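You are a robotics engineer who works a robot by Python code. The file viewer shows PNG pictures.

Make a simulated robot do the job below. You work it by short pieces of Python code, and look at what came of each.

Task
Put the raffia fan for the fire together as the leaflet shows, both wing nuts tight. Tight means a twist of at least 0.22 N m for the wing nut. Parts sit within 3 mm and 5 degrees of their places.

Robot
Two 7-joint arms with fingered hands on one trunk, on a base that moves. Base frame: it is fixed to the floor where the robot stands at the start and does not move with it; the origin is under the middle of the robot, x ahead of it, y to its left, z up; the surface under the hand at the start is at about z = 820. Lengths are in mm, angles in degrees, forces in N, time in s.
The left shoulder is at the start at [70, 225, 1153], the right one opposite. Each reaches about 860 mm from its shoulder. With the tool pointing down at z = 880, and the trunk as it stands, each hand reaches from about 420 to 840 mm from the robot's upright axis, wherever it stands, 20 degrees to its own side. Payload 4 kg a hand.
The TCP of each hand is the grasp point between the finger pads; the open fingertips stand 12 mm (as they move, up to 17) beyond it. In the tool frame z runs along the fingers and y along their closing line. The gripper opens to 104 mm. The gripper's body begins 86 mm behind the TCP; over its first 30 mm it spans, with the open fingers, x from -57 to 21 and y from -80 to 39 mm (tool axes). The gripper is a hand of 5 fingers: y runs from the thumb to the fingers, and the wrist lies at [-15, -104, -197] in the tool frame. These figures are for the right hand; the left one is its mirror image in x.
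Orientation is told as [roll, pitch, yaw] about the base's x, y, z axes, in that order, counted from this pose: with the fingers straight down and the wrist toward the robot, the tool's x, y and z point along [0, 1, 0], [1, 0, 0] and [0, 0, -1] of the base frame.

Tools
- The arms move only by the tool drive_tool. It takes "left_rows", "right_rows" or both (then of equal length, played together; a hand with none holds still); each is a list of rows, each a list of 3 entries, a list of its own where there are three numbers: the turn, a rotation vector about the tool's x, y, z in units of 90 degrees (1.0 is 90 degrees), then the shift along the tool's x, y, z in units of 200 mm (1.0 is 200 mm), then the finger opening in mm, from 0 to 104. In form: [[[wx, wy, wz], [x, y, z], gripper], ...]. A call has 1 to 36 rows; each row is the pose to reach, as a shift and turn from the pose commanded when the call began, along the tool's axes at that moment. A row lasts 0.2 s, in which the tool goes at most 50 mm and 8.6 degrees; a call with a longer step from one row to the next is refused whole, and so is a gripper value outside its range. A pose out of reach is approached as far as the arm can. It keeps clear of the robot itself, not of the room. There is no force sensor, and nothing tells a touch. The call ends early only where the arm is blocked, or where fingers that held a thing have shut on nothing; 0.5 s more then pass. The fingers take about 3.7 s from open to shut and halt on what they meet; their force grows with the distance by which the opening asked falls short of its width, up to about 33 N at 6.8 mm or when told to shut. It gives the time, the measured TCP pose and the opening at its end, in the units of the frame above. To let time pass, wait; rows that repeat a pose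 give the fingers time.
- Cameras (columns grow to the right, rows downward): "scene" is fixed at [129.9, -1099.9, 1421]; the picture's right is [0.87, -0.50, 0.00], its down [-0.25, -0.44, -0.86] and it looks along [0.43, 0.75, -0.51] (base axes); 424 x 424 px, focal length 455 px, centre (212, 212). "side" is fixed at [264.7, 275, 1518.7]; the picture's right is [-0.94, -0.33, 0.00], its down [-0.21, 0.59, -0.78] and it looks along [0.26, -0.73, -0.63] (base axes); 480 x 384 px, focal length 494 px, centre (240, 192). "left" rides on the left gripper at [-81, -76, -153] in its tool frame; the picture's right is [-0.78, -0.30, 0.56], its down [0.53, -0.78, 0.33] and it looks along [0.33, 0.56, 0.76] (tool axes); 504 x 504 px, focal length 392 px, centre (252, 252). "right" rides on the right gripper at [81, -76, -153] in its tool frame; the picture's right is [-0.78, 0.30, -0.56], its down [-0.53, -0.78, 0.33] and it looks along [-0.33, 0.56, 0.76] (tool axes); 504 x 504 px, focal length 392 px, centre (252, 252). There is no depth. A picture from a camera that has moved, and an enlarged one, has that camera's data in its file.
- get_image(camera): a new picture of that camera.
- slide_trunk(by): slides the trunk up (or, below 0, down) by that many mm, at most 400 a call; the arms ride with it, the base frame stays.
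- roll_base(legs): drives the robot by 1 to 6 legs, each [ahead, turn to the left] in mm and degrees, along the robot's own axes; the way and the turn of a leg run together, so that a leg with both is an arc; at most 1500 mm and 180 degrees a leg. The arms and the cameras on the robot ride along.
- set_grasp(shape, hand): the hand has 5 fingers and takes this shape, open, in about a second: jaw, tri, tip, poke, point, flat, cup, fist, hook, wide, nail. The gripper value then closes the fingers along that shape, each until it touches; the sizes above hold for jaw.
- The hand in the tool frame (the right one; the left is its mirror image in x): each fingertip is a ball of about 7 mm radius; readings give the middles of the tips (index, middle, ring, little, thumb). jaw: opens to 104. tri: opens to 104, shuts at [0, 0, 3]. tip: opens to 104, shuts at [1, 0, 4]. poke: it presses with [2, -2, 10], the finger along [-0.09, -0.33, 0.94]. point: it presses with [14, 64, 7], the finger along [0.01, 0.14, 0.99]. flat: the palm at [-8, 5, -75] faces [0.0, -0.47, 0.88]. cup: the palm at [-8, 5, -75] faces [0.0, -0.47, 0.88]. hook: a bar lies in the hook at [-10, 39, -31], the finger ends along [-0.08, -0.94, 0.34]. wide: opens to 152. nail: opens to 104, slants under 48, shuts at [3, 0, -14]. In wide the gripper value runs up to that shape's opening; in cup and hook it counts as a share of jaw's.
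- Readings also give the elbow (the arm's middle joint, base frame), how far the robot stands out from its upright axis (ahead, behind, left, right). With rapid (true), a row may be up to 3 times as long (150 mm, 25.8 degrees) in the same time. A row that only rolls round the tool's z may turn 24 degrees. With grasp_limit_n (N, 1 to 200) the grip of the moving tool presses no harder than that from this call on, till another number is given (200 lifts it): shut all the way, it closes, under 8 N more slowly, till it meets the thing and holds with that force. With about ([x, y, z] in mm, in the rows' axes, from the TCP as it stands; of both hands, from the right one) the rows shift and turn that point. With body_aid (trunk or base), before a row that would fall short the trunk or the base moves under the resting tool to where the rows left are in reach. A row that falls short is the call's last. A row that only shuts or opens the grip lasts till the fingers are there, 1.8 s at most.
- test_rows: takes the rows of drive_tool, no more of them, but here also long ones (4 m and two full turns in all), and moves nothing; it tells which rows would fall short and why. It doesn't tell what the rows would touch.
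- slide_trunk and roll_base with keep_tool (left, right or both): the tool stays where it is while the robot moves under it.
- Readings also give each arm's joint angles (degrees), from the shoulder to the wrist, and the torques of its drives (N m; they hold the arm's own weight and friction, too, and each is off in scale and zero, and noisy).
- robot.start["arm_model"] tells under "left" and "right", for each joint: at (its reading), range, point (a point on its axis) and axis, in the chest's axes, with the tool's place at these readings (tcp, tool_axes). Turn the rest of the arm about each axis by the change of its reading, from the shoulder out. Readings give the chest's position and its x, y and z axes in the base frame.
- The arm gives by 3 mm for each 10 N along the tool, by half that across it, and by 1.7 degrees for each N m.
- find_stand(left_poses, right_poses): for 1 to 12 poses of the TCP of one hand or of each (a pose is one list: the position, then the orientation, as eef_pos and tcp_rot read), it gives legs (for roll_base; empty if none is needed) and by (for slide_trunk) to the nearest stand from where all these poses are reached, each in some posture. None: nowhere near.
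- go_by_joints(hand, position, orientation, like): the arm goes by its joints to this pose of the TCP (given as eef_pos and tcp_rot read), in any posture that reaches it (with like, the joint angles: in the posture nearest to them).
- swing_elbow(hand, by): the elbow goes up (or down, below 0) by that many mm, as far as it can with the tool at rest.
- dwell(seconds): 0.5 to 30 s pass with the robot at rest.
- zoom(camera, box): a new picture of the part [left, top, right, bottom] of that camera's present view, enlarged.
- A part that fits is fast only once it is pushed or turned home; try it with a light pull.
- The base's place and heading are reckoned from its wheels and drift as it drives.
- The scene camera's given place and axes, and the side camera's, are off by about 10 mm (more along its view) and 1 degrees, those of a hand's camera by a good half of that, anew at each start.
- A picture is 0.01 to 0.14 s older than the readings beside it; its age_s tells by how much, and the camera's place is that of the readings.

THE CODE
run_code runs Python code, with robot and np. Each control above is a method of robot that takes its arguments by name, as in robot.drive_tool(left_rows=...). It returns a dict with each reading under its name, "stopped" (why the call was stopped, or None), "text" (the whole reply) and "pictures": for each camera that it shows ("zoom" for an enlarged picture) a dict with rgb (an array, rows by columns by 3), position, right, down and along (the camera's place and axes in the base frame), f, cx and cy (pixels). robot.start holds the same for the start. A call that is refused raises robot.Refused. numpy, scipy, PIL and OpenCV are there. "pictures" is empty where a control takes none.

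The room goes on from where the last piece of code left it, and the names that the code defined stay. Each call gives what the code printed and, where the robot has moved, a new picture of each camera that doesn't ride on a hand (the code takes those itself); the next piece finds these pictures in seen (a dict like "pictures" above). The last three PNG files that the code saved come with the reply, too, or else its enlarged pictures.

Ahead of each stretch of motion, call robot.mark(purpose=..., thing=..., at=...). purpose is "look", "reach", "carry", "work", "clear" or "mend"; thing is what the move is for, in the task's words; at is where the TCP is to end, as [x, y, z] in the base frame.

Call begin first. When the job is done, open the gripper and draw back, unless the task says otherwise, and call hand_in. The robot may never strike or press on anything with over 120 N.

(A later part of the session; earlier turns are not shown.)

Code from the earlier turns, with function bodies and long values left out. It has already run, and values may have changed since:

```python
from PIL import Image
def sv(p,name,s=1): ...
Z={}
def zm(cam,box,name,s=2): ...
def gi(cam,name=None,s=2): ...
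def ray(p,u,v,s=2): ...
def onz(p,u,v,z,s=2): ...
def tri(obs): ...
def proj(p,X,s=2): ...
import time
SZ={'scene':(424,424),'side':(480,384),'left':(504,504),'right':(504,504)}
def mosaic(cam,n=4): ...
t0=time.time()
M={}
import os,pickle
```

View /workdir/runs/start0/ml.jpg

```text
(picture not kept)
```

```python
from scipy.spatial.transform import Rotation as Rot
from scipy.optimize import least_squares
R0=np.array([[0,1,0],[1,0,0],[0,0,-1.]]).T
def rpy2R(r): return Rot.from_euler('xyz',r,degrees=True).as_matrix()@R0
def R2rpy(R): return Rot.from_matrix(R@R0.T).as_euler('xyz',degrees=True)
def camR(p):
    R=np.array([p['right'],p['down'],p['along']]).T
    U,_,V=np.linalg.svd(R); return U@V
OBS=[]
def add(pic,d,k=1.0,sig=1.2):
    for n,(u,v) in d.items(): OBS.append((pic,n,u*k,v*k,sig))
for k in M: M[k]['stand']=0
add('scene0',dict(s1t=(860,1203),s1b=(859,1235),s2t=(877,1382),s2b=(876,1417),slA=(513.5,791),slB=(521,880.5),bn=(743.5,739.5),bm=(768,819.5),bcn=(706,721),bcf=(769,717),n1=(1192.5,835.5),n2=(1259,789.5),Tfl=(1272,731.5),Tp3=(1068,753),Ltl=(1468,518),Lbl=(1137,973),Lbr=(1560,1612),Ftl=(1435,575),Fbl=(1149,974),Fbr=(1557,1580),Stl=(912,606),Str=(953,668),Sbr=(953,710),Sbl=(912,645),sc1=(491,775),sc2=(535,773),sc3=(547,902),sc4=(497,905)))
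add('side0',dict(s1t=(1178,745),s1b=(1177,772),s2t=(1298,665),s2b=(1295,691),slA=(916,1399),slB=(1072.5,1224),n2=(231,880.5),Tfl=(26,952),Tp3=(228,1082),Lbr=(1087,481),Fbr=(1068,476),sc2=(852,1424),sc1=(908,1457),sc4=(1129,1207),sc3=(1077,1176)))
k=2016/1932
add('right0',dict(s1t=(1022,1349),s1b=(988,1356),s2t=(1203,1605),s2b=(1164,1605),bn=(23.5,186),bm=(284,479),bcf=(17,84),n1=(836,330),n2=(844,196),Tfl=(766,19),Tp3=(545,103),Ltl=(1582,75),Lbl=(931,668),Ftl=(1520,169),Fbl=(960,674),sc3=(49,921)),k)
add('left0',dict(bn=(1669,1445.5),bcf=(1538,1377),bcn=(1571,1542),n2=(1714.5,415),Tfl=(1436,443),Tp3=(1537,771),Stl=(1001,1070),Str=(1261,983),Sbr=(1290,1005),Sbl=(1034,1089)),k)
S=robot.start
def tipsW(S,h):
    R=rpy2R(S[h+'_tcp_rot']); return np.array(S[h+'_eef_pos'])+np.array(S[h+'_fingertips'])@R.T
KN={}
for h in ('left','right'):
    for i,x in enumerate(tipsW(S,h)): KN[h[0]+'tip%d'%i]=(x,0)
add('right0',dict(rtip0=(1043,832),rtip1=(1125,897),rtip2=(1219,944)),k,5)
add('left0',dict(ltip0=(897,863),ltip1=(813,925),ltip2=(715,970)),k,5)
add('scene0',dict(rtip4=(347,632),ltip4=(648,284)),1,2.5)
add('side0',dict(rtip4=(1504,584),rtip0=(1203,539),ltip1=(124,752),ltip2=(163,734),ltip3=(198,698)),1,3)
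SAMEZ=[('s1t','s2t'),('s1b','s2b'),('slA','slB'),('bn','bm'),('bn','bcn'),('bn','bcf'),('n1','n2'),('Tfl','Tp3'),('slA','sc1'),('slA','sc2'),('slA','sc3'),('slA','sc4')]
CAMS=['scene','side','left','right']
CAL={c:np.zeros(6) for c in CAMS}; STAND={0:np.zeros(3)}; PTS={}
def standT(s,X,st=None):
    # odometry frame at stand s -> world
    a=(st or STAND)[s]; Rz=Rot.from_euler('z',a[2],degrees=True).as_matrix(); c=np.array([450,-550,0.])
    return Rz@(np.array(X)-c)+c+np.array([a[0],a[1],0]),Rz
def truecam(p,cal=None,st=None):
    cal=cal or CAL; c=cal[p['cam']]; R=camR(p); pos=np.array(p['position'])+R@c[:3]; R=R@Rot.from_rotvec(np.radians(c[3:])).as_matrix()
    if p['cam'] in('left','right'):
        pos,Rz=standT(p.get('stand',0),pos,st); R=Rz@R
    return pos,R
def C(p):
    if isinstance(p,str): p=M[p]
    pos,R=truecam(p); q=dict(p); q['position']=pos;q['right'],q['down'],q['along']=R.T; return q
def BA():
    names=sorted({o[1] for o in OBS})
    for n in names:
        if n not in PTS: PTS[n]=KN[n][0].copy() if n in KN else tri([(C(o[0]),o[2],o[3],1) for o in OBS if o[1]==n])[0]
    sts=[s for s in STAND if s!=0]
    x0=np.concatenate([CAL[c] for c in CAMS]+[STAND[s] for s in sts]+[PTS[n] for n in names])
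    def un(x):
        cal={c:x[6*i:6*i+6] for i,c in enumerate(CAMS)}; st={0:np.zeros(3)}
        for i,s in enumerate(sts): st[s]=x[24+3*i:27+3*i]
        o=24+3*len(sts); return cal,st,{n:x[o+3*i:o+3*i+3] for i,n in enumerate(names)}
    def f(x):
        cal,st,P=un(x); tc={k:truecam(M[k],cal,st) for k in {o[0] for o in OBS}}; r=[]
        for pic,n,u,v,sg in OBS:
            pos,R=tc[pic]; d=R.T@(P[n]-pos); p=M[pic]
            r+=[(p['cx']+p['f']*d[0]/d[2]-u)/sg,(p['cy']+p['f']*d[1]/d[2]-v)/sg]
        for c in CAMS:
            s=1 if c in('scene','side') else 0.55
            r+=list(cal[c]/np.array([7,7,12,.7,.7,.7])/s)
        for s in sts: r+=list(st[s]/np.array([10,10,1.5]))
        for n in names:
            if n in KN: r+=list((P[n]-standT(KN[n][1],KN[n][0],st)[0])/1.0)
        for a,b in SAMEZ: r.append((P[a][2]-P[b][2])/0.3)
        return np.array(r)
    s=least_squares(f,x0,loss='soft_l1',f_scale=2)
    cal,st,P=un(s.x); CAL.update(cal); STAND.update(st); PTS.update(P)
    r=f(s.x)
    for i,o in enumerate(OBS):
        if np.hypot(*r[2*i:2*i+2])>2: print('res',o[:2],r[2*i:2*i+2]*o[4])
    print('cost',s.cost,len(r)); 
    for c in CAMS: print(c,CAL[c])
    print(STAND)
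BA()
for n in PTS: print(n,PTS[n])
```

```text
res ('side0', 'Fbr') [4.49 3.93]
res ('side0', 'ltip1') [ 61.77 -17.7 ]
res ('side0', 'ltip2') [-2.79  7.7 ]
res ('side0', 'ltip3') [-40.3    3.34]
cost 148.16542090806075 227
scene [-8.24 -2.17 -6.74 -1.18 -0.3  -1.48]
side [ -8.51  -0.87 -20.22  -0.44  -0.1   -0.33]
left [-1.    2.91  0.96 -0.03 -0.52  0.06]
right [-0.6   7.58 -6.96 -0.15  0.15 -0.47]
{0: array([0., 0., 0.])}
Fbl [ 690.63 -450.18  822.05]
Fbr [ 588.41 -846.11  821.44]
Ftl [ 818.55 -483.82 1055.17]
Lbl [ 690.03 -439.9   815.61]
Lbr [ 580.66 -855.09  817.28]
Ltl [ 839.19 -479.53 1081.28]
Sbl [824.69  36.66 793.04]
Sbr [794.98 -74.5  792.7 ]
Stl [818.11  30.58 830.57]
Str [789.44 -76.84 829.42]
Tfl [ 965.77 -234.03  808.74]
Tp3 [ 813.78 -193.74  808.82]
bcf [626.07 -98.29 837.76]
bcn [583.69 -84.68 837.86]
bm [ 562.45 -222.63  837.88]
bn [ 595.41 -120.5   837.85]
ltip0 [ 659.71 -109.44 1145.31]
ltip1 [ 663.83  -89.56 1140.96]
ltip2 [ 661.39  -76.45 1148.46]
ltip3 [ 656.25  -75.55 1166.22]
ltip4 [ 543.32 -104.59 1144.77]
n1 [ 812.64 -335.92  817.94]
n2 [ 890.29 -307.79  817.86]
rtip0 [ 399.97 -382.12 1095.51]
rtip1 [ 399.94 -399.55 1094.7 ]
rtip2 [ 400.51 -416.3  1098.41]
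rtip4 [ 281.6  -388.63 1096.49]
s1b [ 439.22 -558.95  824.71]
s1t [ 439.2  -558.82  844.63]
s2b [ 393.08 -655.9   824.71]
s2t [ 393.06 -655.45  844.74]
sc1 [425.58 -98.27 842.32]
sc2 [ 451.75 -104.87  842.02]
sc3 [ 404.56 -252.02  842.09]
sc4 [ 377.84 -242.83  842.22]
slA [ 431.62 -123.26  842.2 ]
slB [ 398.44 -225.65  842.32]
at 0 s; pictures: none, as the robot has not moved
```

```python
import cv2
OBS[:]=[o for o in OBS if not(o[0]=='side0' and o[1].startswith('ltip')) and o[1]!='Fbr']
BA()
for n in ['Tfl','Tp3','bm','bn','n1','n2','s1b','s1t','s2b','s2t','slA','slB','Lbl','Lbr','Ltl']: print(n,PTS[n])
def ortho(pic,z,x0,x1,y0,y1,res=1.0,grid=50):
    p=C(pic)
    xs=np.arange(x1,x0,-res)-res/2; ys=np.arange(y1,y0,-res)-res/2
    X,Y=np.meshgrid(xs,ys,indexing='ij'); D=np.stack([X,Y,np.full_like(X,z)],-1)-p['position']
    zz=D@p['along']; u=p['cx']+p['f']*(D@p['right'])/zz-.5; v=p['cy']+p['f']*(D@p['down'])/zz-.5
    im=cv2.remap(p['rgb'],u.astype('f4'),v.astype('f4'),cv2.INTER_LINEAR)
    if grid:
        for x in range(int(np.ceil(x0/grid))*grid,int(x1),grid):
            r=int((x1-x)/res); cv2.line(im,(0,r),(im.shape[1],r),(0,255,255),1); cv2.putText(im,str(x),(2,r-2),0,.4,(255,255,255),1)
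        for y in range(int(np.ceil(y0/grid))*grid,int(y1),grid):
            c=int((y1-y)/res); cv2.line(im,(c,0),(c,im.shape[0]),(0,255,255),1); cv2.putText(im,str(y),(c+2,12),0,.4,(255,255,255),1)
    return im
zt=PTS['Tfl'][2]
Image.fromarray(ortho('scene0',PTS['bm'][2],350,780,-400,-50,.5)).save('o1.png')
Image.fromarray(ortho('side0',zt,100,1000,-1050,50,1)).save('o2.png')
sc=C('scene0');sd=C('side0')
print('table FL',onz(sc,377,824,zt,1),'edge',onz(sc,424,1570,zt,1),'FR',onz(sd,1742,603,zt,1))
print('rail ends top',tri([(sc,489,806,1),(sd,949,1435,1)]),tri([(sc,493,884,1),(sd,1085,1281,1)]))
for nm,pts in dict(r1=[(950,1434),(972,1409)],r2=[(1085,1280),(1104,1258)]).items(): print(nm,[onz(sd,*q,834,1) for q in pts])
print('rail bottoms',onz(sd,952,1462,zt,1),onz(sd,1086,1308,zt,1), onz(sc,497,924,zt,1), onz(sc,991,881,zt,1))
print('rail far',onz(sc,992,851,834,1),onz(sc,986,842,834,1),onz(sc,957,778,834,1),onz(sc,951,771,834,1))
print('handle',[onz(sc,*q,PTS['s1b'][2],1) for q in [(808,1005),(864,1003),(919,1474),(838,1477)]])
print('leg',onz(sd,1433,1400,0,1),onz(sd,1383,1373,0,1),onz(sd,1455,1360,0,1),'green',onz(sd,1500,1291,0,1))
```

```text
cost 20.283056151561013 214
scene [-13.17  -1.54   7.72  -0.93  -0.19  -1.54]
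side [-2.49 -3.37 -6.17 -0.42 -0.3  -0.09]
left [-0.74  2.68 -0.86 -0.08 -0.18  0.05]
right [-0.2   8.06 -4.87 -0.01  0.17 -0.28]
{0: array([0., 0., 0.])}
Tfl [ 954.88 -236.61  817.86]
Tp3 [ 805.67 -196.92  817.9 ]
bm [ 559.08 -224.92  845.2 ]
bn [ 591.84 -124.48  845.17]
n1 [ 804.2  -336.42  826.51]
n2 [ 881.03 -309.04  826.46]
s1b [ 437.93 -555.    830.78]
s1t [ 437.84 -554.92  850.32]
s2b [ 392.43 -650.04  830.72]
s2t [ 392.35 -649.64  850.36]
slA [ 430.54 -127.68  849.05]
slB [ 397.96 -227.96  849.14]
Lbl [ 684.11 -438.28  823.2 ]
Lbr [ 576.43 -845.59  823.42]
Ltl [ 829.53 -477.94 1084.36]
table FL [355.48 -75.23 817.86] edge [ 209.44 -623.79  817.86] FR [ 149.24 -851.08  817.86]
rail ends top (array([ 415.2, -122.7,  840. ]), [0.0, 0.0]) (array([ 386.6, -209.2,  839.6]), [0.2, 0.2])
r1 [array([ 416.33, -126.77,  834.  ]), array([ 411.89, -140.07,  834.  ])]
r2 [array([ 387.5 , -213.58,  834.  ]), array([ 383.15, -226.97,  834.  ])]
rail bottoms [ 414.89 -124.86  817.86] [ 385.82 -211.59  817.86] [ 384.16 -218.41  817.86] [ 668.48 -311.72  817.86]
rail far [ 673.02 -303.97  834.  ] [ 675.5  -293.32  834.  ] [ 702.4  -216.39  834.  ] [ 703.87 -206.56  834.  ]
handle [array([ 500.35, -388.04,  830.78]), array([ 528.15, -400.43,  830.78]), array([ 393.24, -683.08,  830.78]), array([ 364.23, -669.26,  830.78])]
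leg [ 210.35 -788.41    0.  ] [ 256.47 -800.83    0.  ] [ 198.42 -835.56    0.  ] green [ 170.68 -923.2     0.  ]
at 0 s; pictures: o1.png, o2.png
```

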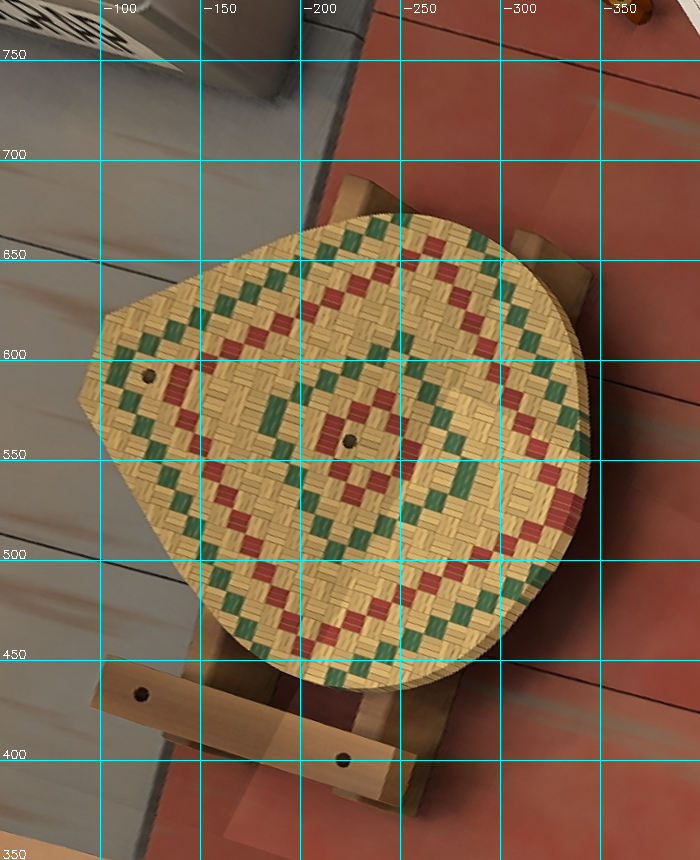

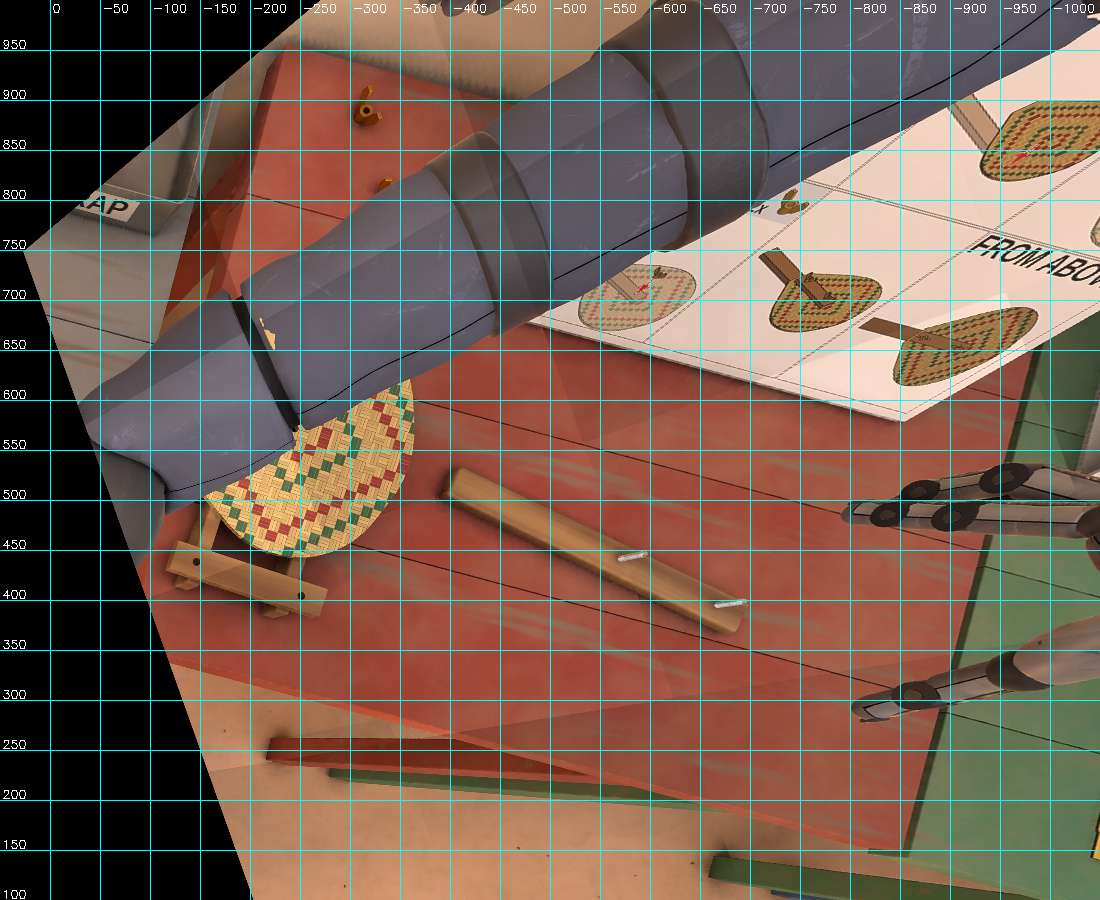

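```python
AM=robot.start['arm_model']
def fk(h,q,pts=False):
    m=AM[h]; R=np.eye(3); t=np.zeros(3); P=[];A=[]
    for i in range(7):
        a=np.array(m['axis'][i]);a=a/np.linalg.norm(a); p=np.array(m['point'][i])
        P.append(R@p+t);A.append(R@a)
        Ri=cv2.Rodrigues(a*np.radians(q[i]-m['at'][i]))[0]
        t=t+R@(p-Ri@p); R=R@Ri
    x=R@np.array(m['tcp'])+t; T=R@np.array(m['tool_axes']).T
    return (x,T,np.array(P),np.array(A)) if pts else (x,T)
for h in ('left','right'):
    x,T,P,A=fk(h,AM[h]['at'],1); print(np.linalg.norm(P[3]-P[1]),np.linalg.norm(P[5]-P[3]))
    x,T,P,A=fk(h,[0,0,0,2,0,0,0],1); print(P,A,x,T)
Rr=rpy2R(S['right_tcp_rot']);pr=np.array(S['right_eef_pos'])
r0=C('right0');k=2016/1932
for nm,a,b in [('PIP',(1241,470),(1145,745)),('DIP',(1215,518),(1056,792)),('thumbIP',(1494,547),(830,1575))]:
    X,e=tri([(sd,*a,1),(r0,b[0]*k,b[1]*k,1)]); print(nm,Rr.T@(X-pr),e)
def onplane(p,u,v,P0,n,s=1):
    o,d=ray(p,u,v,s); return o+d*((P0-o)@n)/(d@n)
for nm,a,x in [('MCP',(1295,365),11),('back',(1290,322),5),('back2',(1330,285),5),('midPIP',(1205,427),-2),('midDIP',(1191,488),-3),('flange',(1500,205),-10)]:
    print(nm,Rr.T@(onplane(sd,*a,pr+Rr[:,0]*x,Rr[:,0])-pr))
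t=robot.test_rows(right_rows=[[[0,0,0],[0,0.5,0.5],50],[[0.8,0,0],[0,0.5,1.0],50]]); print(t)
zm('side',[285,60,365,150],'a'); zm('scene',[110,85,180,160],'b'); zm('side',[38,205,78,237],'c')
```

```text
330.61568323356954 310.6600875555146
[[  69.8   155.3     0.  ]
 [  69.81  225.3    -0.01]
 [  69.87  225.3   -99.  ]
 [  89.91  225.19 -330.02]
 [  73.37  225.25 -429.89]
 [  80.74  225.22 -640.54]
 [  82.68  225.22 -695.49]] [[ 0.   -1.    0.  ]
 [ 1.    0.    0.  ]
 [-0.    0.    1.  ]
 [ 0.   -1.    0.  ]
 [-0.03  0.    1.  ]
 [-0.   -1.    0.  ]
 [-0.04  0.    1.  ]] [  53.14  210.16 -862.04] [[ 0.    0.82 -0.57]
 [ 1.   -0.   -0.  ]
 [-0.   -0.57 -0.82]]
330.59088009199525 310.69991953651993
[[  69.8  -154.7     0.1 ]
 [  69.8  -224.7     0.1 ]
 [  69.84 -224.75  -98.91]
 [  89.88 -224.78 -329.88]
 [  73.3  -224.85 -429.74]
 [  80.71 -224.9  -640.44]
 [  82.61 -224.87 -695.47]] [[ 0.   -1.    0.  ]
 [-1.    0.   -0.  ]
 [ 0.   -0.   -1.  ]
 [ 0.   -1.    0.  ]
 [ 0.04 -0.   -1.  ]
 [-0.   -1.    0.  ]
 [ 0.04 -0.   -1.  ]] [  53.19 -209.88 -862.01] [[ 0.    0.82 -0.57]
 [ 1.   -0.   -0.  ]
 [-0.   -0.57 -0.82]]
PIP [ 15.3   44.06 -36.42] [0.4, 0.4]
DIP [ 12.7   52.82 -11.61] [0.4, 0.4]
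thumbIP [ 10.5  -53.67 -19.99] [0.6, 0.6]
MCP [ 11.    29.23 -81.63]
back [  5.    33.85 -95.2 ]
back2 [   5.     21.11 -111.79]
midPIP [ -2.    63.2  -42.47]
midDIP [ -3.    66.86 -13.72]
flange [ -10.    -31.51 -143.31]
{'stopped': None, 'text': 'every row is in reach\nright fingertips at the last pose, as now bent (base frame): [[457.0, -382.0, 843.0], [456.0, -399.0, 841.0], [460.0, -416.0, 843.0], [478.0, -431.0, 850.0], [422.0, -388.0, 954.0]]', 'every row is in reach': '', 'right fingertips at the last pose, as now bent (base frame)': [[457.0, -382.0, 843.0], [456.0, -399.0, 841.0], [460.0, -416.0, 843.0], [478.0, -431.0, 850.0], [422.0, -388.0, 954.0]], 'pictures': {}}
at 0 s; pictures: scene, side, a.png, b.png, c.png
```

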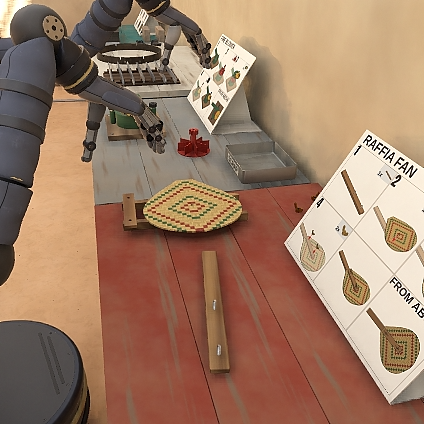

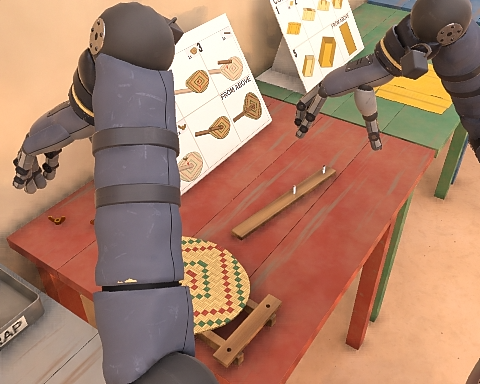

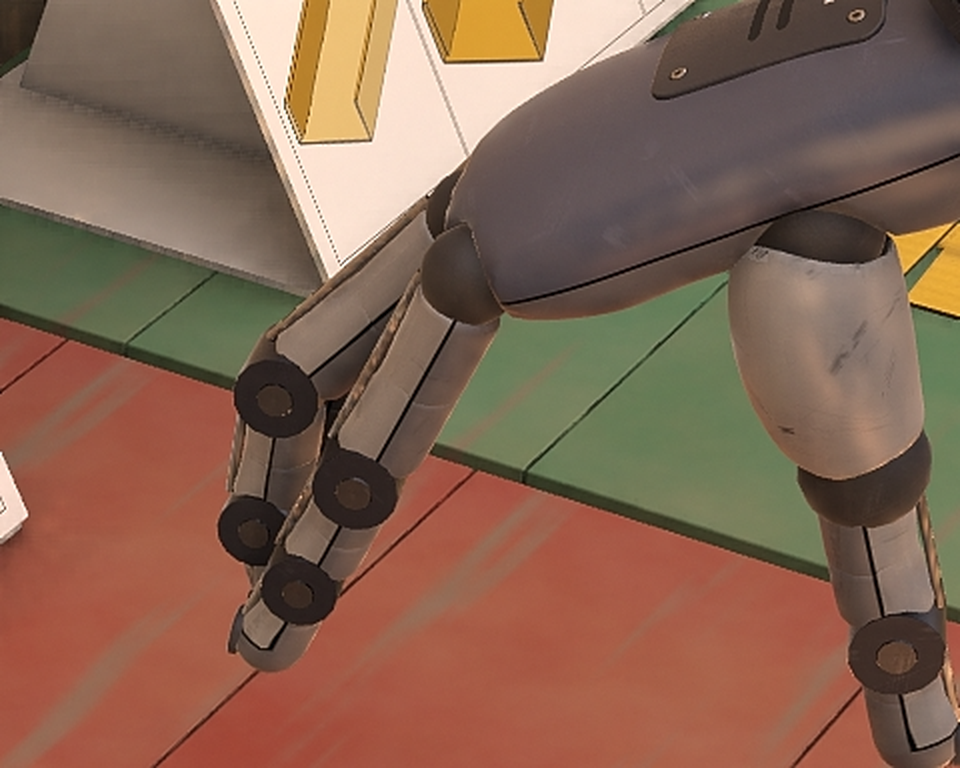

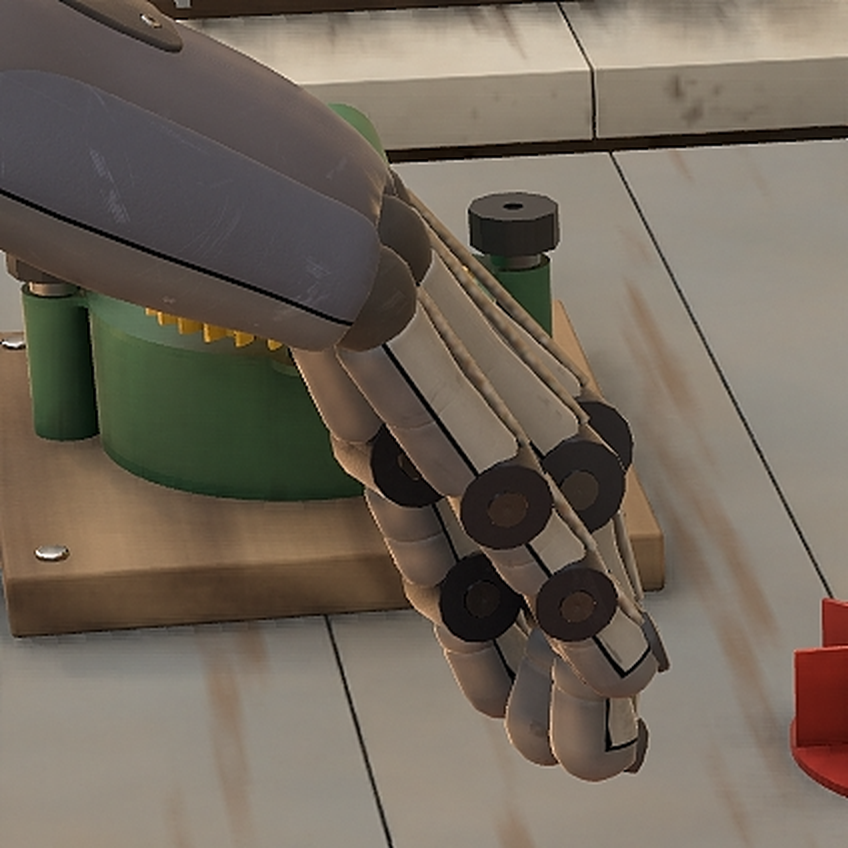

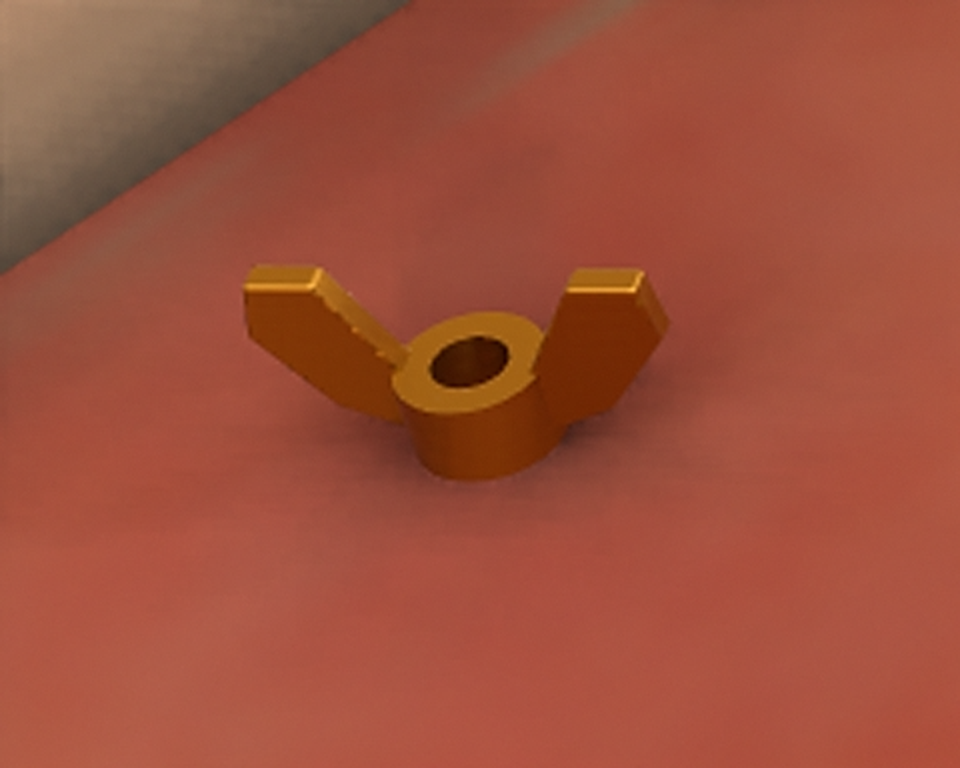

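```python
from scipy.interpolate import PchipInterpolator, CubicSpline
CMD={h:[np.array(S[h+'_eef_pos'],float),rpy2R([0,0,0]),104.0] for h in ('left','right')}
LOG=[]
def show(r,hs=('left','right')):
    global S
    S=r; LOG.append(r)
    print('t',r['t'],'stopped',r['stopped'],'base',r.get('robot x, y, heading'),'chest',r.get('chest position'))
    for h in hs:
        if h+'_eef_pos' in r:
            print(h,r[h+'_eef_pos'],r[h+'_tcp_rot'],'gap',r[h+'_finger_gap'],'| err',np.array(r[h+'_eef_pos'])-CMD[h][0],'cmd rpy',R2rpy(CMD[h][1]))
            print('  tips',r[h+'_fingertips']); print('  q',r[h+'_joint angles'],'tau',r[h+'_joint torques'],'elbow',r[h+'_elbow'])
def torows(h,poses):
    p0,Rc,_=CMD[h]
    return [[(Rot.from_matrix(Rc.T@R).as_rotvec()/(np.pi/2)).tolist(),(Rc.T@(np.array(p)-p0)/200).tolist(),float(np.clip(g,0,104))] for p,R,g in poses]
def path(h,wps,v=38,w=7,n=None,start=None,gv=5.6):
    """smooth path through waypoints (pos,R,grip), eased at both ends"""
    W=[start or CMD[h]]+list(wps); Rref=W[len(W)//2][1]
    Y=np.array([np.r_[p,Rot.from_matrix(Rref.T@R).as_rotvec(),g] for p,R,g in W])
    d=[max(np.linalg.norm(Y[i+1,:3]-Y[i,:3])/v,np.degrees(Rot.from_matrix(W[i][1].T@W[i+1][1]).magnitude())/w,abs(Y[i+1,6]-Y[i,6])/gv/1.3,1e-3) for i in range(len(W)-1)]
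    s=np.r_[0,np.cumsum(d)]; f=PchipInterpolator(s,Y)
    N=n or max(2,int(np.ceil(s[-1]*1.3)))
    while True:
        t=np.arange(0,N+1)/N; e=0.45*t+0.55*(3*t**2-2*t**3)
        out=[(y[:3],Rref@Rot.from_rotvec(y[3:6]).as_matrix(),y[6]) for y in f(e*s[-1])]
        ok=all(np.linalg.norm(out[i+1][0]-out[i][0])<49 and np.degrees(Rot.from_matrix(out[i][1].T@out[i+1][1]).magnitude())<8.4 for i in range(N))
        if ok: return out[1:]
        N+=1
def drive(left=None,right=None,quiet=False,**kw):
    P={h:list(x) for h,x in (('left',left),('right',right)) if x}
    n=max(len(x) for x in P.values())
    for h in P: P[h]+= [P[h][-1]]*(n-len(P[h]))
    assert n<=36,n
    r=robot.drive_tool(**{h+'_rows':torows(h,P[h]) for h in P},**kw)
    for h in P:
        p,R,g=P[h][-1]; CMD[h]=[np.array(p,float),R,g]
    if r['stopped'] or 'short' in r['text']: print('!!',r['text'])
    show(r,() if quiet else tuple(P)); return r
def test(left=None,right=None):
    P={h:x for h,x in (('left',left),('right',right)) if x}
    print(robot.test_rows(**{h+'_rows':torows(h,P[h]) for h in P})['text'])
def Rside(head,pitch,roll=0):
    # thumb up, fingers pointing to heading, pitched down
    z=np.array([1.,0,0]);y=np.array([0,0,-1.]);B=np.array([np.cross(y,z),y,z]).T
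    return Rot.from_euler('xyz',[roll,pitch,head],degrees=True).as_matrix()@B
def Rdown(yaw): return rpy2R([0,0,yaw])
bm=PTS['bm'].copy();bn=PTS['bn'].copy()
ea=(bn-bm);ea[2]=0;ea/=np.linalg.norm(ea); eb=np.array([-ea[1],ea[0],0])
def B2W(a,b,z): return np.r_[(bm+a*ea+b*eb)[:2],z]
def W2B(X): return np.array([(X-bm)@ea,(X-bm)@eb,X[2]])
for q in [(730,945),(800,957),(870,981),(930,1020),(975,1075),(999,1150)]:
    x=W2B(onz(sd,*q,bm[2],1)); print(x,np.hypot(*x[:2]))
print('rail',[W2B(onz(sd,*q,840,1)) for q in [(1085,1280),(1104,1258),(950,1434),(972,1409)]])
robot.mark(purpose='reach',thing='fan blade',at=B2W(-82,30,843).tolist())
show(robot.set_grasp(shape='tip',hand='right'),['right'])
zm('side',[285,60,395,160],'a'); zm('scene',[70,65,180,175],'b');gi('right','c',1)
```

```text
[-90.78 -79.24 845.2 ] 120.50025818155994
[-105.44  -46.59  845.2 ] 115.26959820086148
[-113.68   -9.21  845.2 ] 114.04904551523266
[-111.21   29.47  845.2 ] 115.05095879770039
[-96.88  67.01 845.2 ] 117.79686124991422
[-68.59 101.87 845.2 ] 122.80943593321362
rail [array([-38.69, 168.97, 840.  ]), array([-52.65, 168.95, 840.  ]), array([ 51.98, 168.48, 840.  ]), array([ 38.08, 168.58, 840.  ])]
t 0.9 stopped None base [1.7, 0.7, 0.1] chest [0.6, -0.2, 1153.2]
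right [341.4, -388.5, 1098.7] [0.0, -0.1, 0.0] gap 102.9 | err [-0.1  0.   0. ] cmd rpy [0. 0. 0.]
  tips [[0.7, 58.4, 3.1], [-8.8, -4.4, -41.7], [-25.0, -7.9, -49.9], [-36.2, -8.1, -54.4], [-0.1, -59.2, 1.4]]
  q [4.1, 70.9, 45.8, 134.8, 86.3, -109.1, 32.0] tau [4.5, 11.57, 4.19, -0.84, -0.4, 0.63, -0.06] elbow [92.0, -545.4, 1059.8]
at 1 s; pictures: scene, side, a.png, b.png, c.png
```

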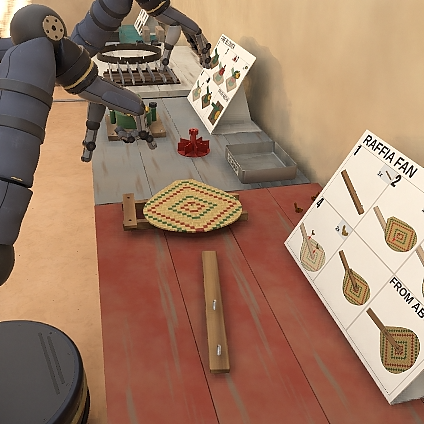

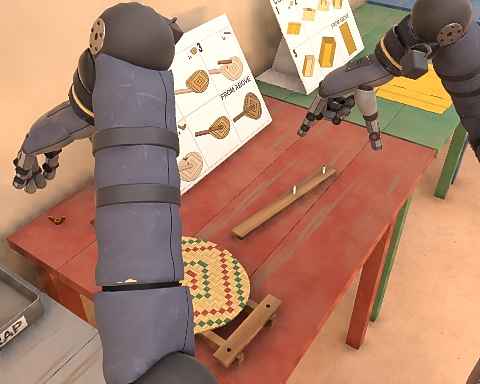

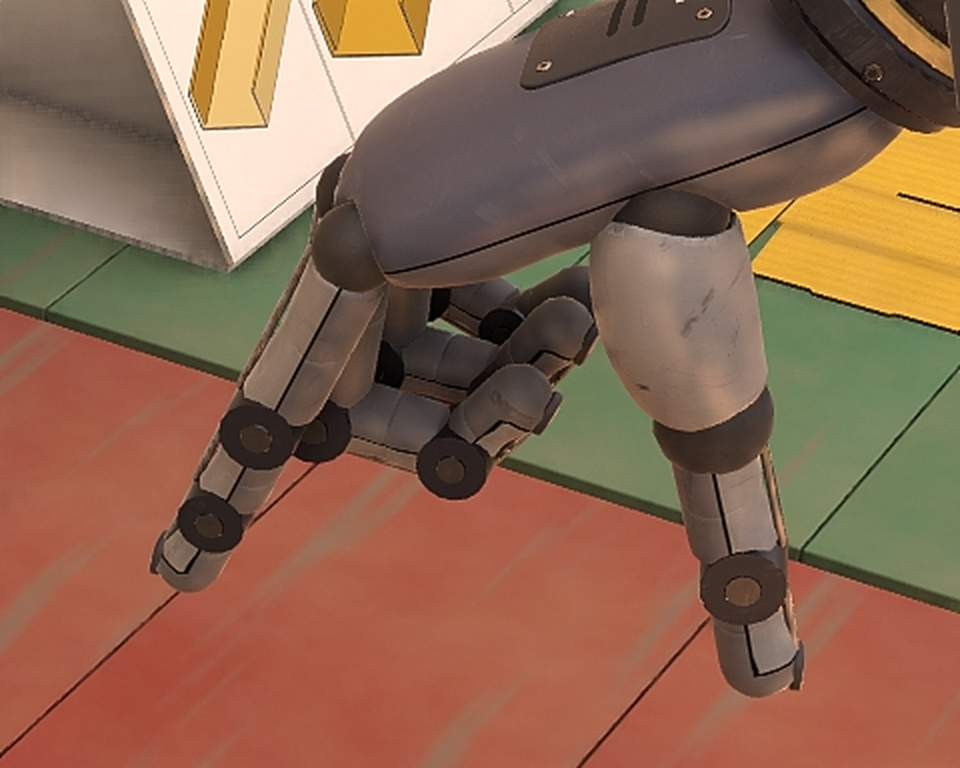

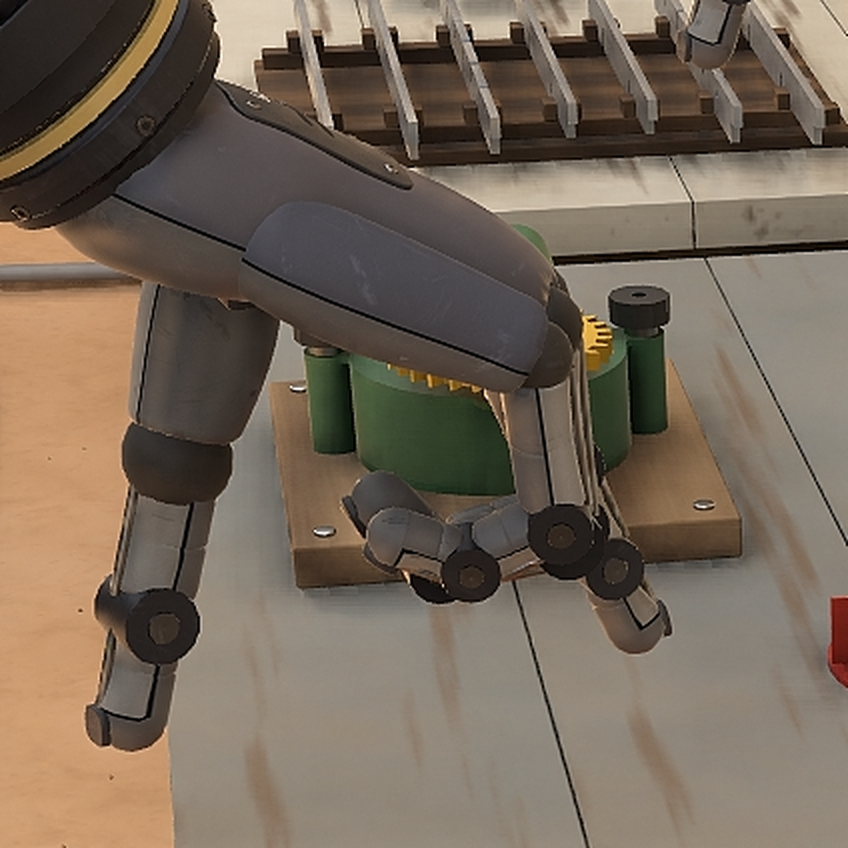

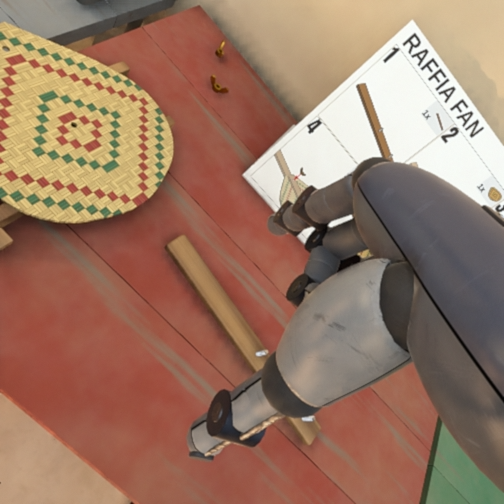

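```python
Z['a']['cam']='side';Z['b']['cam']='scene'
za=C(Z['a']);zb=C(Z['b'])
for nm,p,a,x in [('midPIP',za,(318,430),-1),('midDIP',za,(452,468),-1.5),('idxPIP',za,(256,437),13),('litPIP',zb,(562,537),-50),('litDIP',zb,(471,575),-45)]:
    print(nm,Rr.T@(onplane(p,*a,pr+Rr[:,0]*x,Rr[:,0],2)-pr))
def ik(h,p,R,q0,chest=(0.7,-0.2,1153.2),head=0,elb=None,it=60):
    Rz=Rot.from_euler('z',head,degrees=True).as_matrix(); pc=Rz.T@(np.array(p)-chest); Rc=Rz.T@R
    q=np.array(q0,float); rg=np.array(AM[h]['range'])
    for _ in range(it):
        x,T,P,A=fk(h,q,1)
        e=np.r_[(pc-x)/200,Rot.from_matrix(Rc@T.T).as_rotvec()]
        if np.linalg.norm(e)<2e-4: break
        J=np.array([np.r_[np.cross(A[i],x-P[i])/200,A[i]] for i in range(7)]).T
        w=np.clip(np.minimum(q-rg[:,0],rg[:,1]-q)/25,0.03,1)
        Jw=J*w; dq=w*(Jw.T@np.linalg.solve(Jw@Jw.T+1e-4*np.eye(6),e))
        dq=np.degrees(dq); dq*=min(1,15/np.abs(dq).max()); q=np.clip(q+dq,rg[:,0],rg[:,1])
    return q,np.linalg.norm(e),Rz@P[3]+chest
def follow(h,poses,q0,step=4,**kw):
    q=q0
    for i,(p,R,g) in enumerate(poses):
        q,e,el=ik(h,p,R,q,**kw)
        if i%step==0 or i==len(poses)-1 or e>1e-3: print(i,np.round(p),np.round(q),round(e,3),np.round(el))
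    return q
Rg=Rside(37,12); 
edge=B2W(-99,63,0); dirh=np.array([np.cos(np.radians(37)),np.sin(np.radians(37)),0])
tipg=edge+16*dirh; tipg[2]=zt+11
pg=tipg-Rg@np.array([0.7,26,4]); print('grasp',pg,R2rpy(Rg),np.degrees(Rot.from_matrix(CMD['right'][1].T@Rg).as_rotvec()))
pre=pg-38*dirh+[0,0,10]
from scipy.spatial.transform import Slerp
def slerp(Ra,Rb,t): return Ra@Rot.from_rotvec(Rot.from_matrix(Ra.T@Rb).as_rotvec()*t).as_matrix()
Ra=CMD['right'][1]; wr=np.array([-15,-104,-197.])
w0=CMD['right'][0]+Ra@wr; w1=pre+Rg@wr; print(w0,w1)
wp=[]
for t,tz in [(0.3,.12),(0.6,.3),(0.9,.62)]:
    R=slerp(Ra,Rg,t); w=w0+(w1-w0)*t; w[2]=w0[2]+(w1[2]-w0[2])*tz; wp.append((w-R@wr,R,104-66*min(1,t/.9)))
P1=path('right',wp+[(pre,Rg,38)]); print(len(P1))
q=follow('right',P1,S['right_joint angles'])
test(right=P1)
Rp=Rside(29.5,5); pp=np.array([305,-706,880.])
P2=path('right',[(pg+[0,0,50],Rg,38),(pp,Rp,38)],start=P1[-1]); follow('right',P2,q)
test(right=P1[1::2]+P2[::2]+[P2[-1]])
```

```text
midPIP [ -1.    34.06 -32.35]
midDIP [ -1.5   6.5 -28.8]
idxPIP [ 13.    43.91 -36.61]
litPIP [-50.    21.8  -42.59]
litDIP [-45.     3.28 -35.72]
grasp [ 482.03 -288.41  855.12] [   0.   78. -143.] [ 31.21  93.26 115.17]
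[ 237.5 -403.5 1295.7] [ 306.03 -402.26 1007.81]
29
0 [ 342. -386. 1097.] [   3.   71.   46.  135.   86. -109.   35.] 0.0 [  90. -541. 1059.]
4 [ 343. -372. 1085.] [   2.   70.   44.  135.   87. -109.   51.] 0.0 [  88. -540. 1055.]
8 [ 349. -353. 1068.] [   1.   68.   42.  135.   88. -109.   73.] 0.0 [  87. -536. 1041.]
12 [ 363. -330. 1051.] [   2.   63.   37.  136.   87. -109.   98.] 0.0 [  91. -525. 1015.]
16 [ 387. -314. 1029.] [   3.   55.   33.  136.   83. -108.  121.] 0.0 [  96. -501.  973.]
20 [ 416. -308.  999.] [   3.   43.   30.  134.   75. -107.  140.] 0.0 [  99. -459.  921.]
24 [ 439. -307.  949.] [   0.   29.   29.  132.   64. -106.  147.] 0.0 [  90. -394.  870.]
28 [ 452. -311.  865.] [  -4.   13.   30.  126.   51. -100.  138.] 0.0 [  67. -309.  834.]
every row is in reach
right fingertips at the last pose, as now bent (base frame): [[445.0, -317.0, 808.0], [414.0, -328.0, 878.0], [399.0, -320.0, 883.0], [388.0, -313.0, 886.0], [463.0, -303.0, 922.0]]
0 [ 462. -303.  878.] [  -1.   14.   28.  126.   50. -101.  141.] 0.0 [  81. -314.  835.]
4 [ 482. -293.  905.] [   4.   17.   24.  126.   50. -103.  147.] 0.0 [ 110. -328.  842.]
8 [ 471. -344.  903.] [   2.   19.   33.  122.   55. -103.  141.] 0.0 [  98. -344.  846.]
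12 [ 423. -472.  897.] [  -4.   26.   51.  109.   67. -104.  127.] 0.0 [  64. -386.  865.]
16 [ 341. -640.  885.] [ -10.   41.   67.   77.   75. -105.  104.] 0.0 [  38. -456.  919.]
18 [ 305. -706.  880.] [ -11.   51.   70.   56.   75. -105.   91.] 0.0 [  41. -492.  960.]
every row is in reach
right fingertips at the last pose, as now bent (base frame): [[304.0, -708.0, 822.0], [265.0, -718.0, 888.0], [250.0, -708.0, 892.0], [239.0, -701.0, 894.0], [312.0, -702.0, 939.0]]
at 1 s; pictures: scene, side
```

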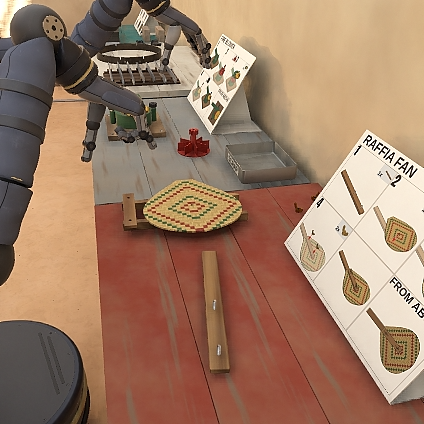

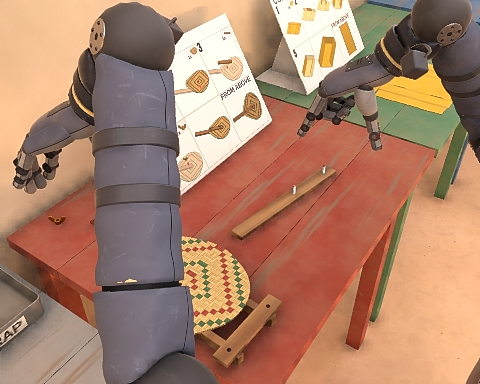

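```python
robot.mark(purpose='reach',thing='fan blade',at=pg.tolist())
drive(right=P1)
CUR=0
def snap(tag,cams=('scene','side','right'),n=4):
    for c in cams:
        M[c+tag]=mosaic(c,n); M[c+tag]['stand']=CUR; M[c+tag]['S']=S
snap('1')
from PIL import ImageDraw
def crops(items,name,half=30,sc=4,cols=5):
    """items: (pic,label,X). crop around predicted pixel, cross marks the prediction"""
    W=2*half*sc; rows=(len(items)+cols-1)//cols; im=Image.new('RGB',(W*cols,W*rows)); info=[]
    for i,(pic,lab,X) in enumerate(items):
        p=C(pic); u,v=proj(p,X,1); u0,v0=int(u)-half,int(v)-half
        c=Image.fromarray(p['rgb']).crop((u0,v0,u0+2*half,v0+2*half)).resize((W,W),Image.BICUBIC); d=ImageDraw.Draw(c)
        x,y=(u-u0)*sc,(v-v0)*sc; d.ellipse((x-1.5,y-1.5,x+1.5,y+1.5),fill=(0,255,255)); d.text((3,3),'%d %s %s'%(i,pic,lab),fill=(0,255,0))
        im.paste(c,((i%cols)*W,(i//cols)*W)); info.append((pic,lab,u0-(i%cols)*W/sc,v0-(i//cols)*W/sc,sc))
    im.save(name+'.png'); return info
def addc(info,d,sig=1.0):
    for i,(x,y) in d.items():
        pic,lab,u0,v0,sc=info[i]; OBS.append((pic,lab,u0+x/sc,v0+y/sc,sig))
sv(M['right1'],'a.png',.5)
Image.fromarray(M['side1']['rgb'][700:1400,700:1500]).save('b.png')
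Image.fromarray(M['scene1']['rgb'][500:1200,200:1000]).save('c.png')
```

```text
t 7.2 stopped None base [1.7, 0.7, 0.1] chest [0.0, -0.6, 1151.9]
right [450.2, -312.8, 864.8] [0.9, 78.0, -142.0] gap 35.4 | err [-1.49 -1.52 -0.32] cmd rpy [   0.   78. -143.]
  tips [[-0.3, 26.1, 4.0], [-8.2, -3.8, -46.8], [-25.1, -6.9, -55.6], [-37.2, -8.3, -62.6], [-1.0, -26.5, 2.9]]
  q [-19.1, 43.2, 18.3, 125.9, 65.3, -70.6, 155.9] tau [3.76, 8.66, 4.97, 4.95, 0.19, 0.53, 0.0] elbow [9.1, -459.5, 922.0]
at 7 s; pictures: scene, side, a.png, b.png, c.png
```

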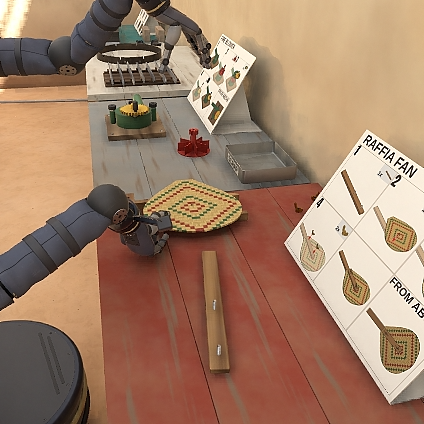

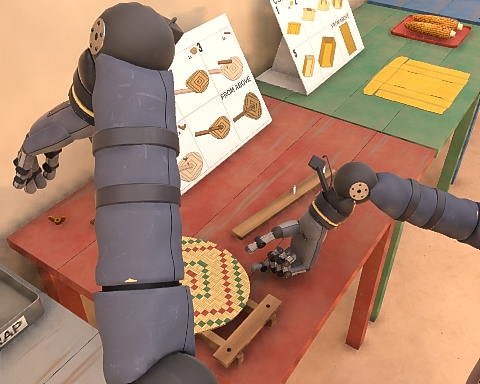

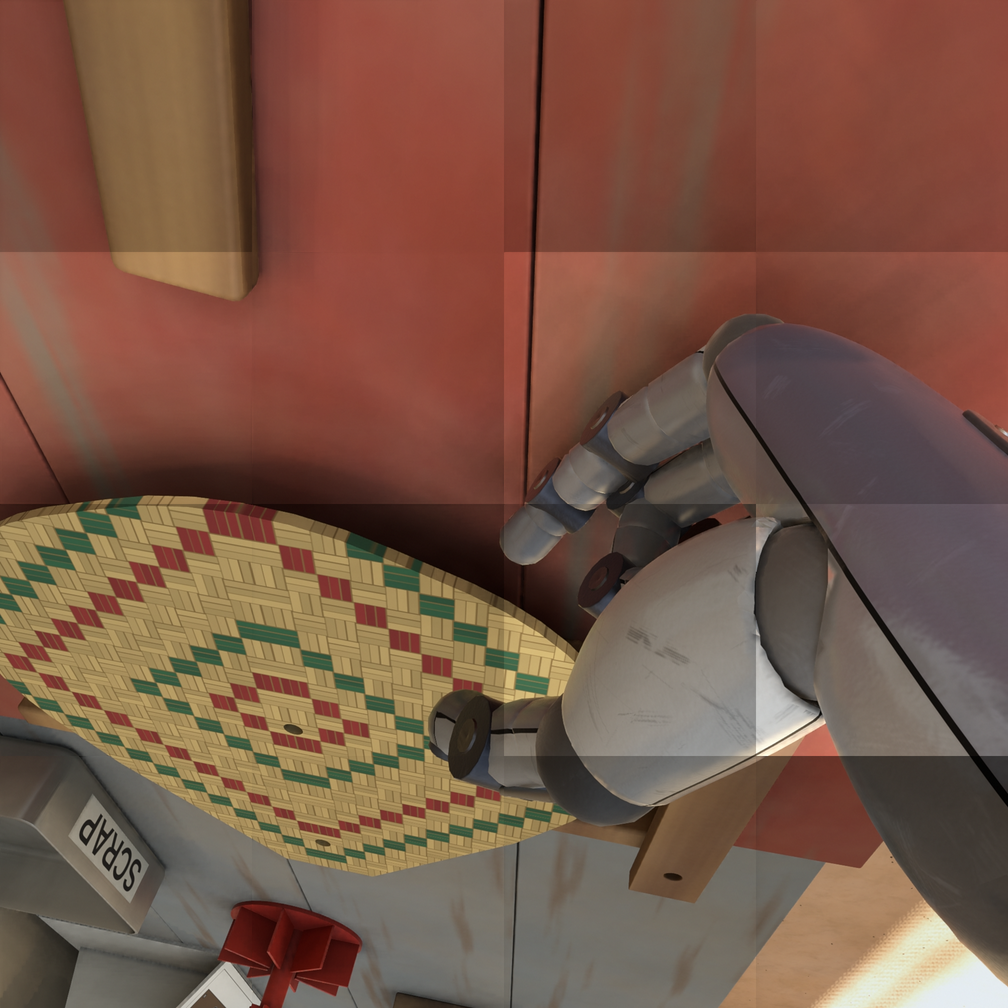

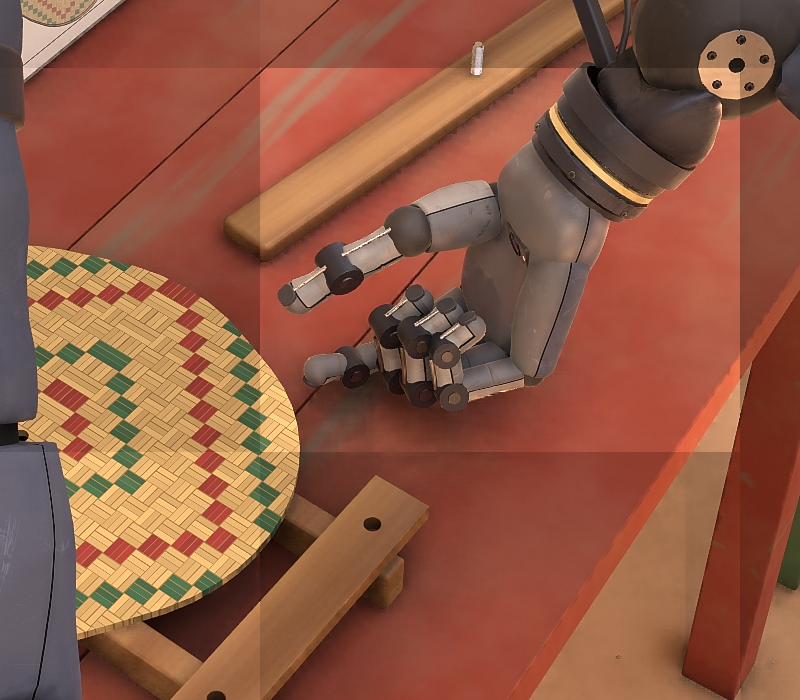

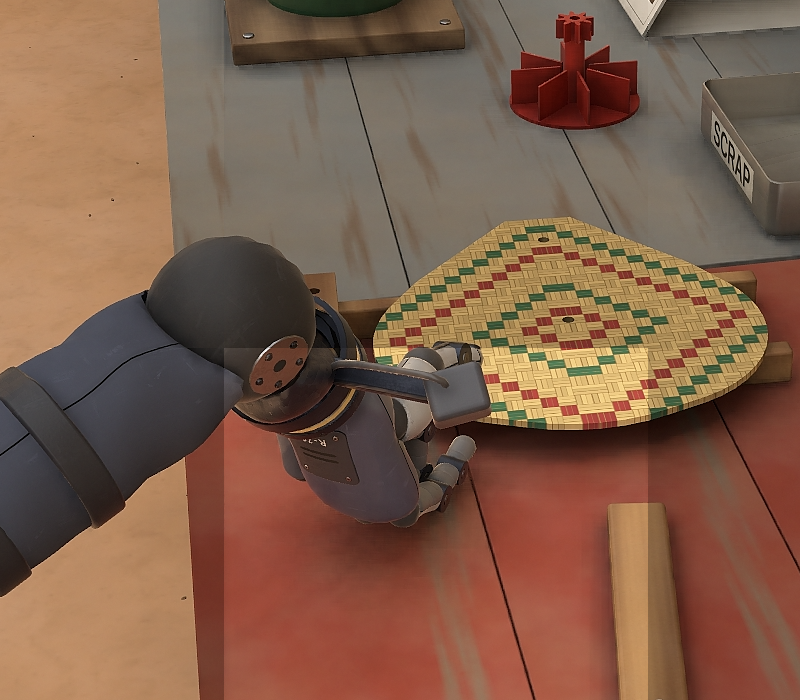

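```python
add('right1',dict(bm=(293.5,729),bn=(323,843),bcn=(373,877),slA=(673,876.5),sc2=(628,890),sc1=(695,902),Str=(68,832),Stl=(126,902),Sbr=(94,795),Sbl=(151,869),TFL=(861,867)),2,2)
add('scene0',dict(TFL=(377,824)));SAMEZ.append(('TFL','Tfl'))
T=tipsW(S,'right');KN['r1i']=(T[0],0);KN['r1t']=(T[4],0)
add('right1',dict(r1i=(525,541)),2,4);add('side1',dict(r1i=(1019,1071),r1t=(995,997)),1,2);add('scene1',dict(r1i=(664,948)),1,1.5)
BA()
for n in ['Tfl','TFL','bm','bn','n1','n2','s1b','s1t','s2b','s2t','slA','slB','r1i']: print(n,PTS[n])
print(T[0])
r1=C('right1')
a=onz(r1,240,513,PTS['bm'][2],.5); print('thick',a, onplane(r1,241,503,a,-ea,.5))
ims=[ortho(p,PTS['bm'][2],440,640,-350,-150,.4,0) for p in ('scene0','side0','right0','right1')]
Image.fromarray(np.hstack([cv2.addWeighted(ims[0],.5,ims[3],.5,0),cv2.addWeighted(ims[1],.5,ims[2],.5,0)])).save('a.png')
Image.fromarray(np.hstack([ortho('left0',PTS['bn'][2],PTS['bn'][0]-10,PTS['bn'][0]+10,PTS['bn'][1]-10,PTS['bn'][1]+10,.05,0)[:400,:400],ortho('side0',PTS['slA'][2],PTS['slA'][0]-10,PTS['slA'][0]+10,PTS['slA'][1]-10,PTS['slA'][1]+10,.05,0)[:400,:400],ortho('right0',PTS['s1t'][2],PTS['s1t'][0]-10,PTS['s1t'][0]+10,PTS['s1t'][1]-10,PTS['s1t'][1]+10,.05,0)[:400,:400]])).save('b.png')
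```

```text
res ('scene0', 'Stl') [1.1  3.43]
res ('scene0', 'Str') [1.12 4.4 ]
res ('scene0', 'Sbr') [-1.17 -6.43]
res ('scene0', 'Sbl') [-1.71 -5.56]
res ('right1', 'Stl') [4.7  4.08]
res ('right1', 'Sbr') [-2.13 -4.54]
res ('right1', 'Sbl') [-3.9  -5.67]
cost 61.914554523463664 253
scene [-14.2   -1.59   8.86  -0.91  -0.15  -1.59]
side [-2.32 -3.18 -5.16 -0.37 -0.28 -0.07]
left [-0.78  2.74 -1.54 -0.05 -0.13  0.07]
right [ 0.29  7.95 -5.39 -0.04  0.18 -0.28]
{0: array([0., 0., 0.])}
Tfl [ 953.6  -237.34  819.07]
TFL [355.2  -77.76 819.03]
bm [ 558.74 -225.4   846.09]
bn [ 591.36 -125.06  846.09]
n1 [ 803.06 -336.89  827.81]
n2 [ 879.78 -309.59  827.76]
s1b [ 437.45 -555.1   831.95]
s1t [ 437.37 -555.02  851.45]
s2b [ 391.98 -650.01  831.91]
s2t [ 391.9  -649.62  851.51]
slA [ 430.32 -128.46  849.73]
slB [ 397.75 -228.58  849.83]
r1i [ 449.27 -312.49  838.92]
[ 448.86 -313.54  838.44]
thick [ 522.53 -334.8   846.09] [ 523.74 -335.19  842.51]
at 7 s; pictures: a.png, b.png
```

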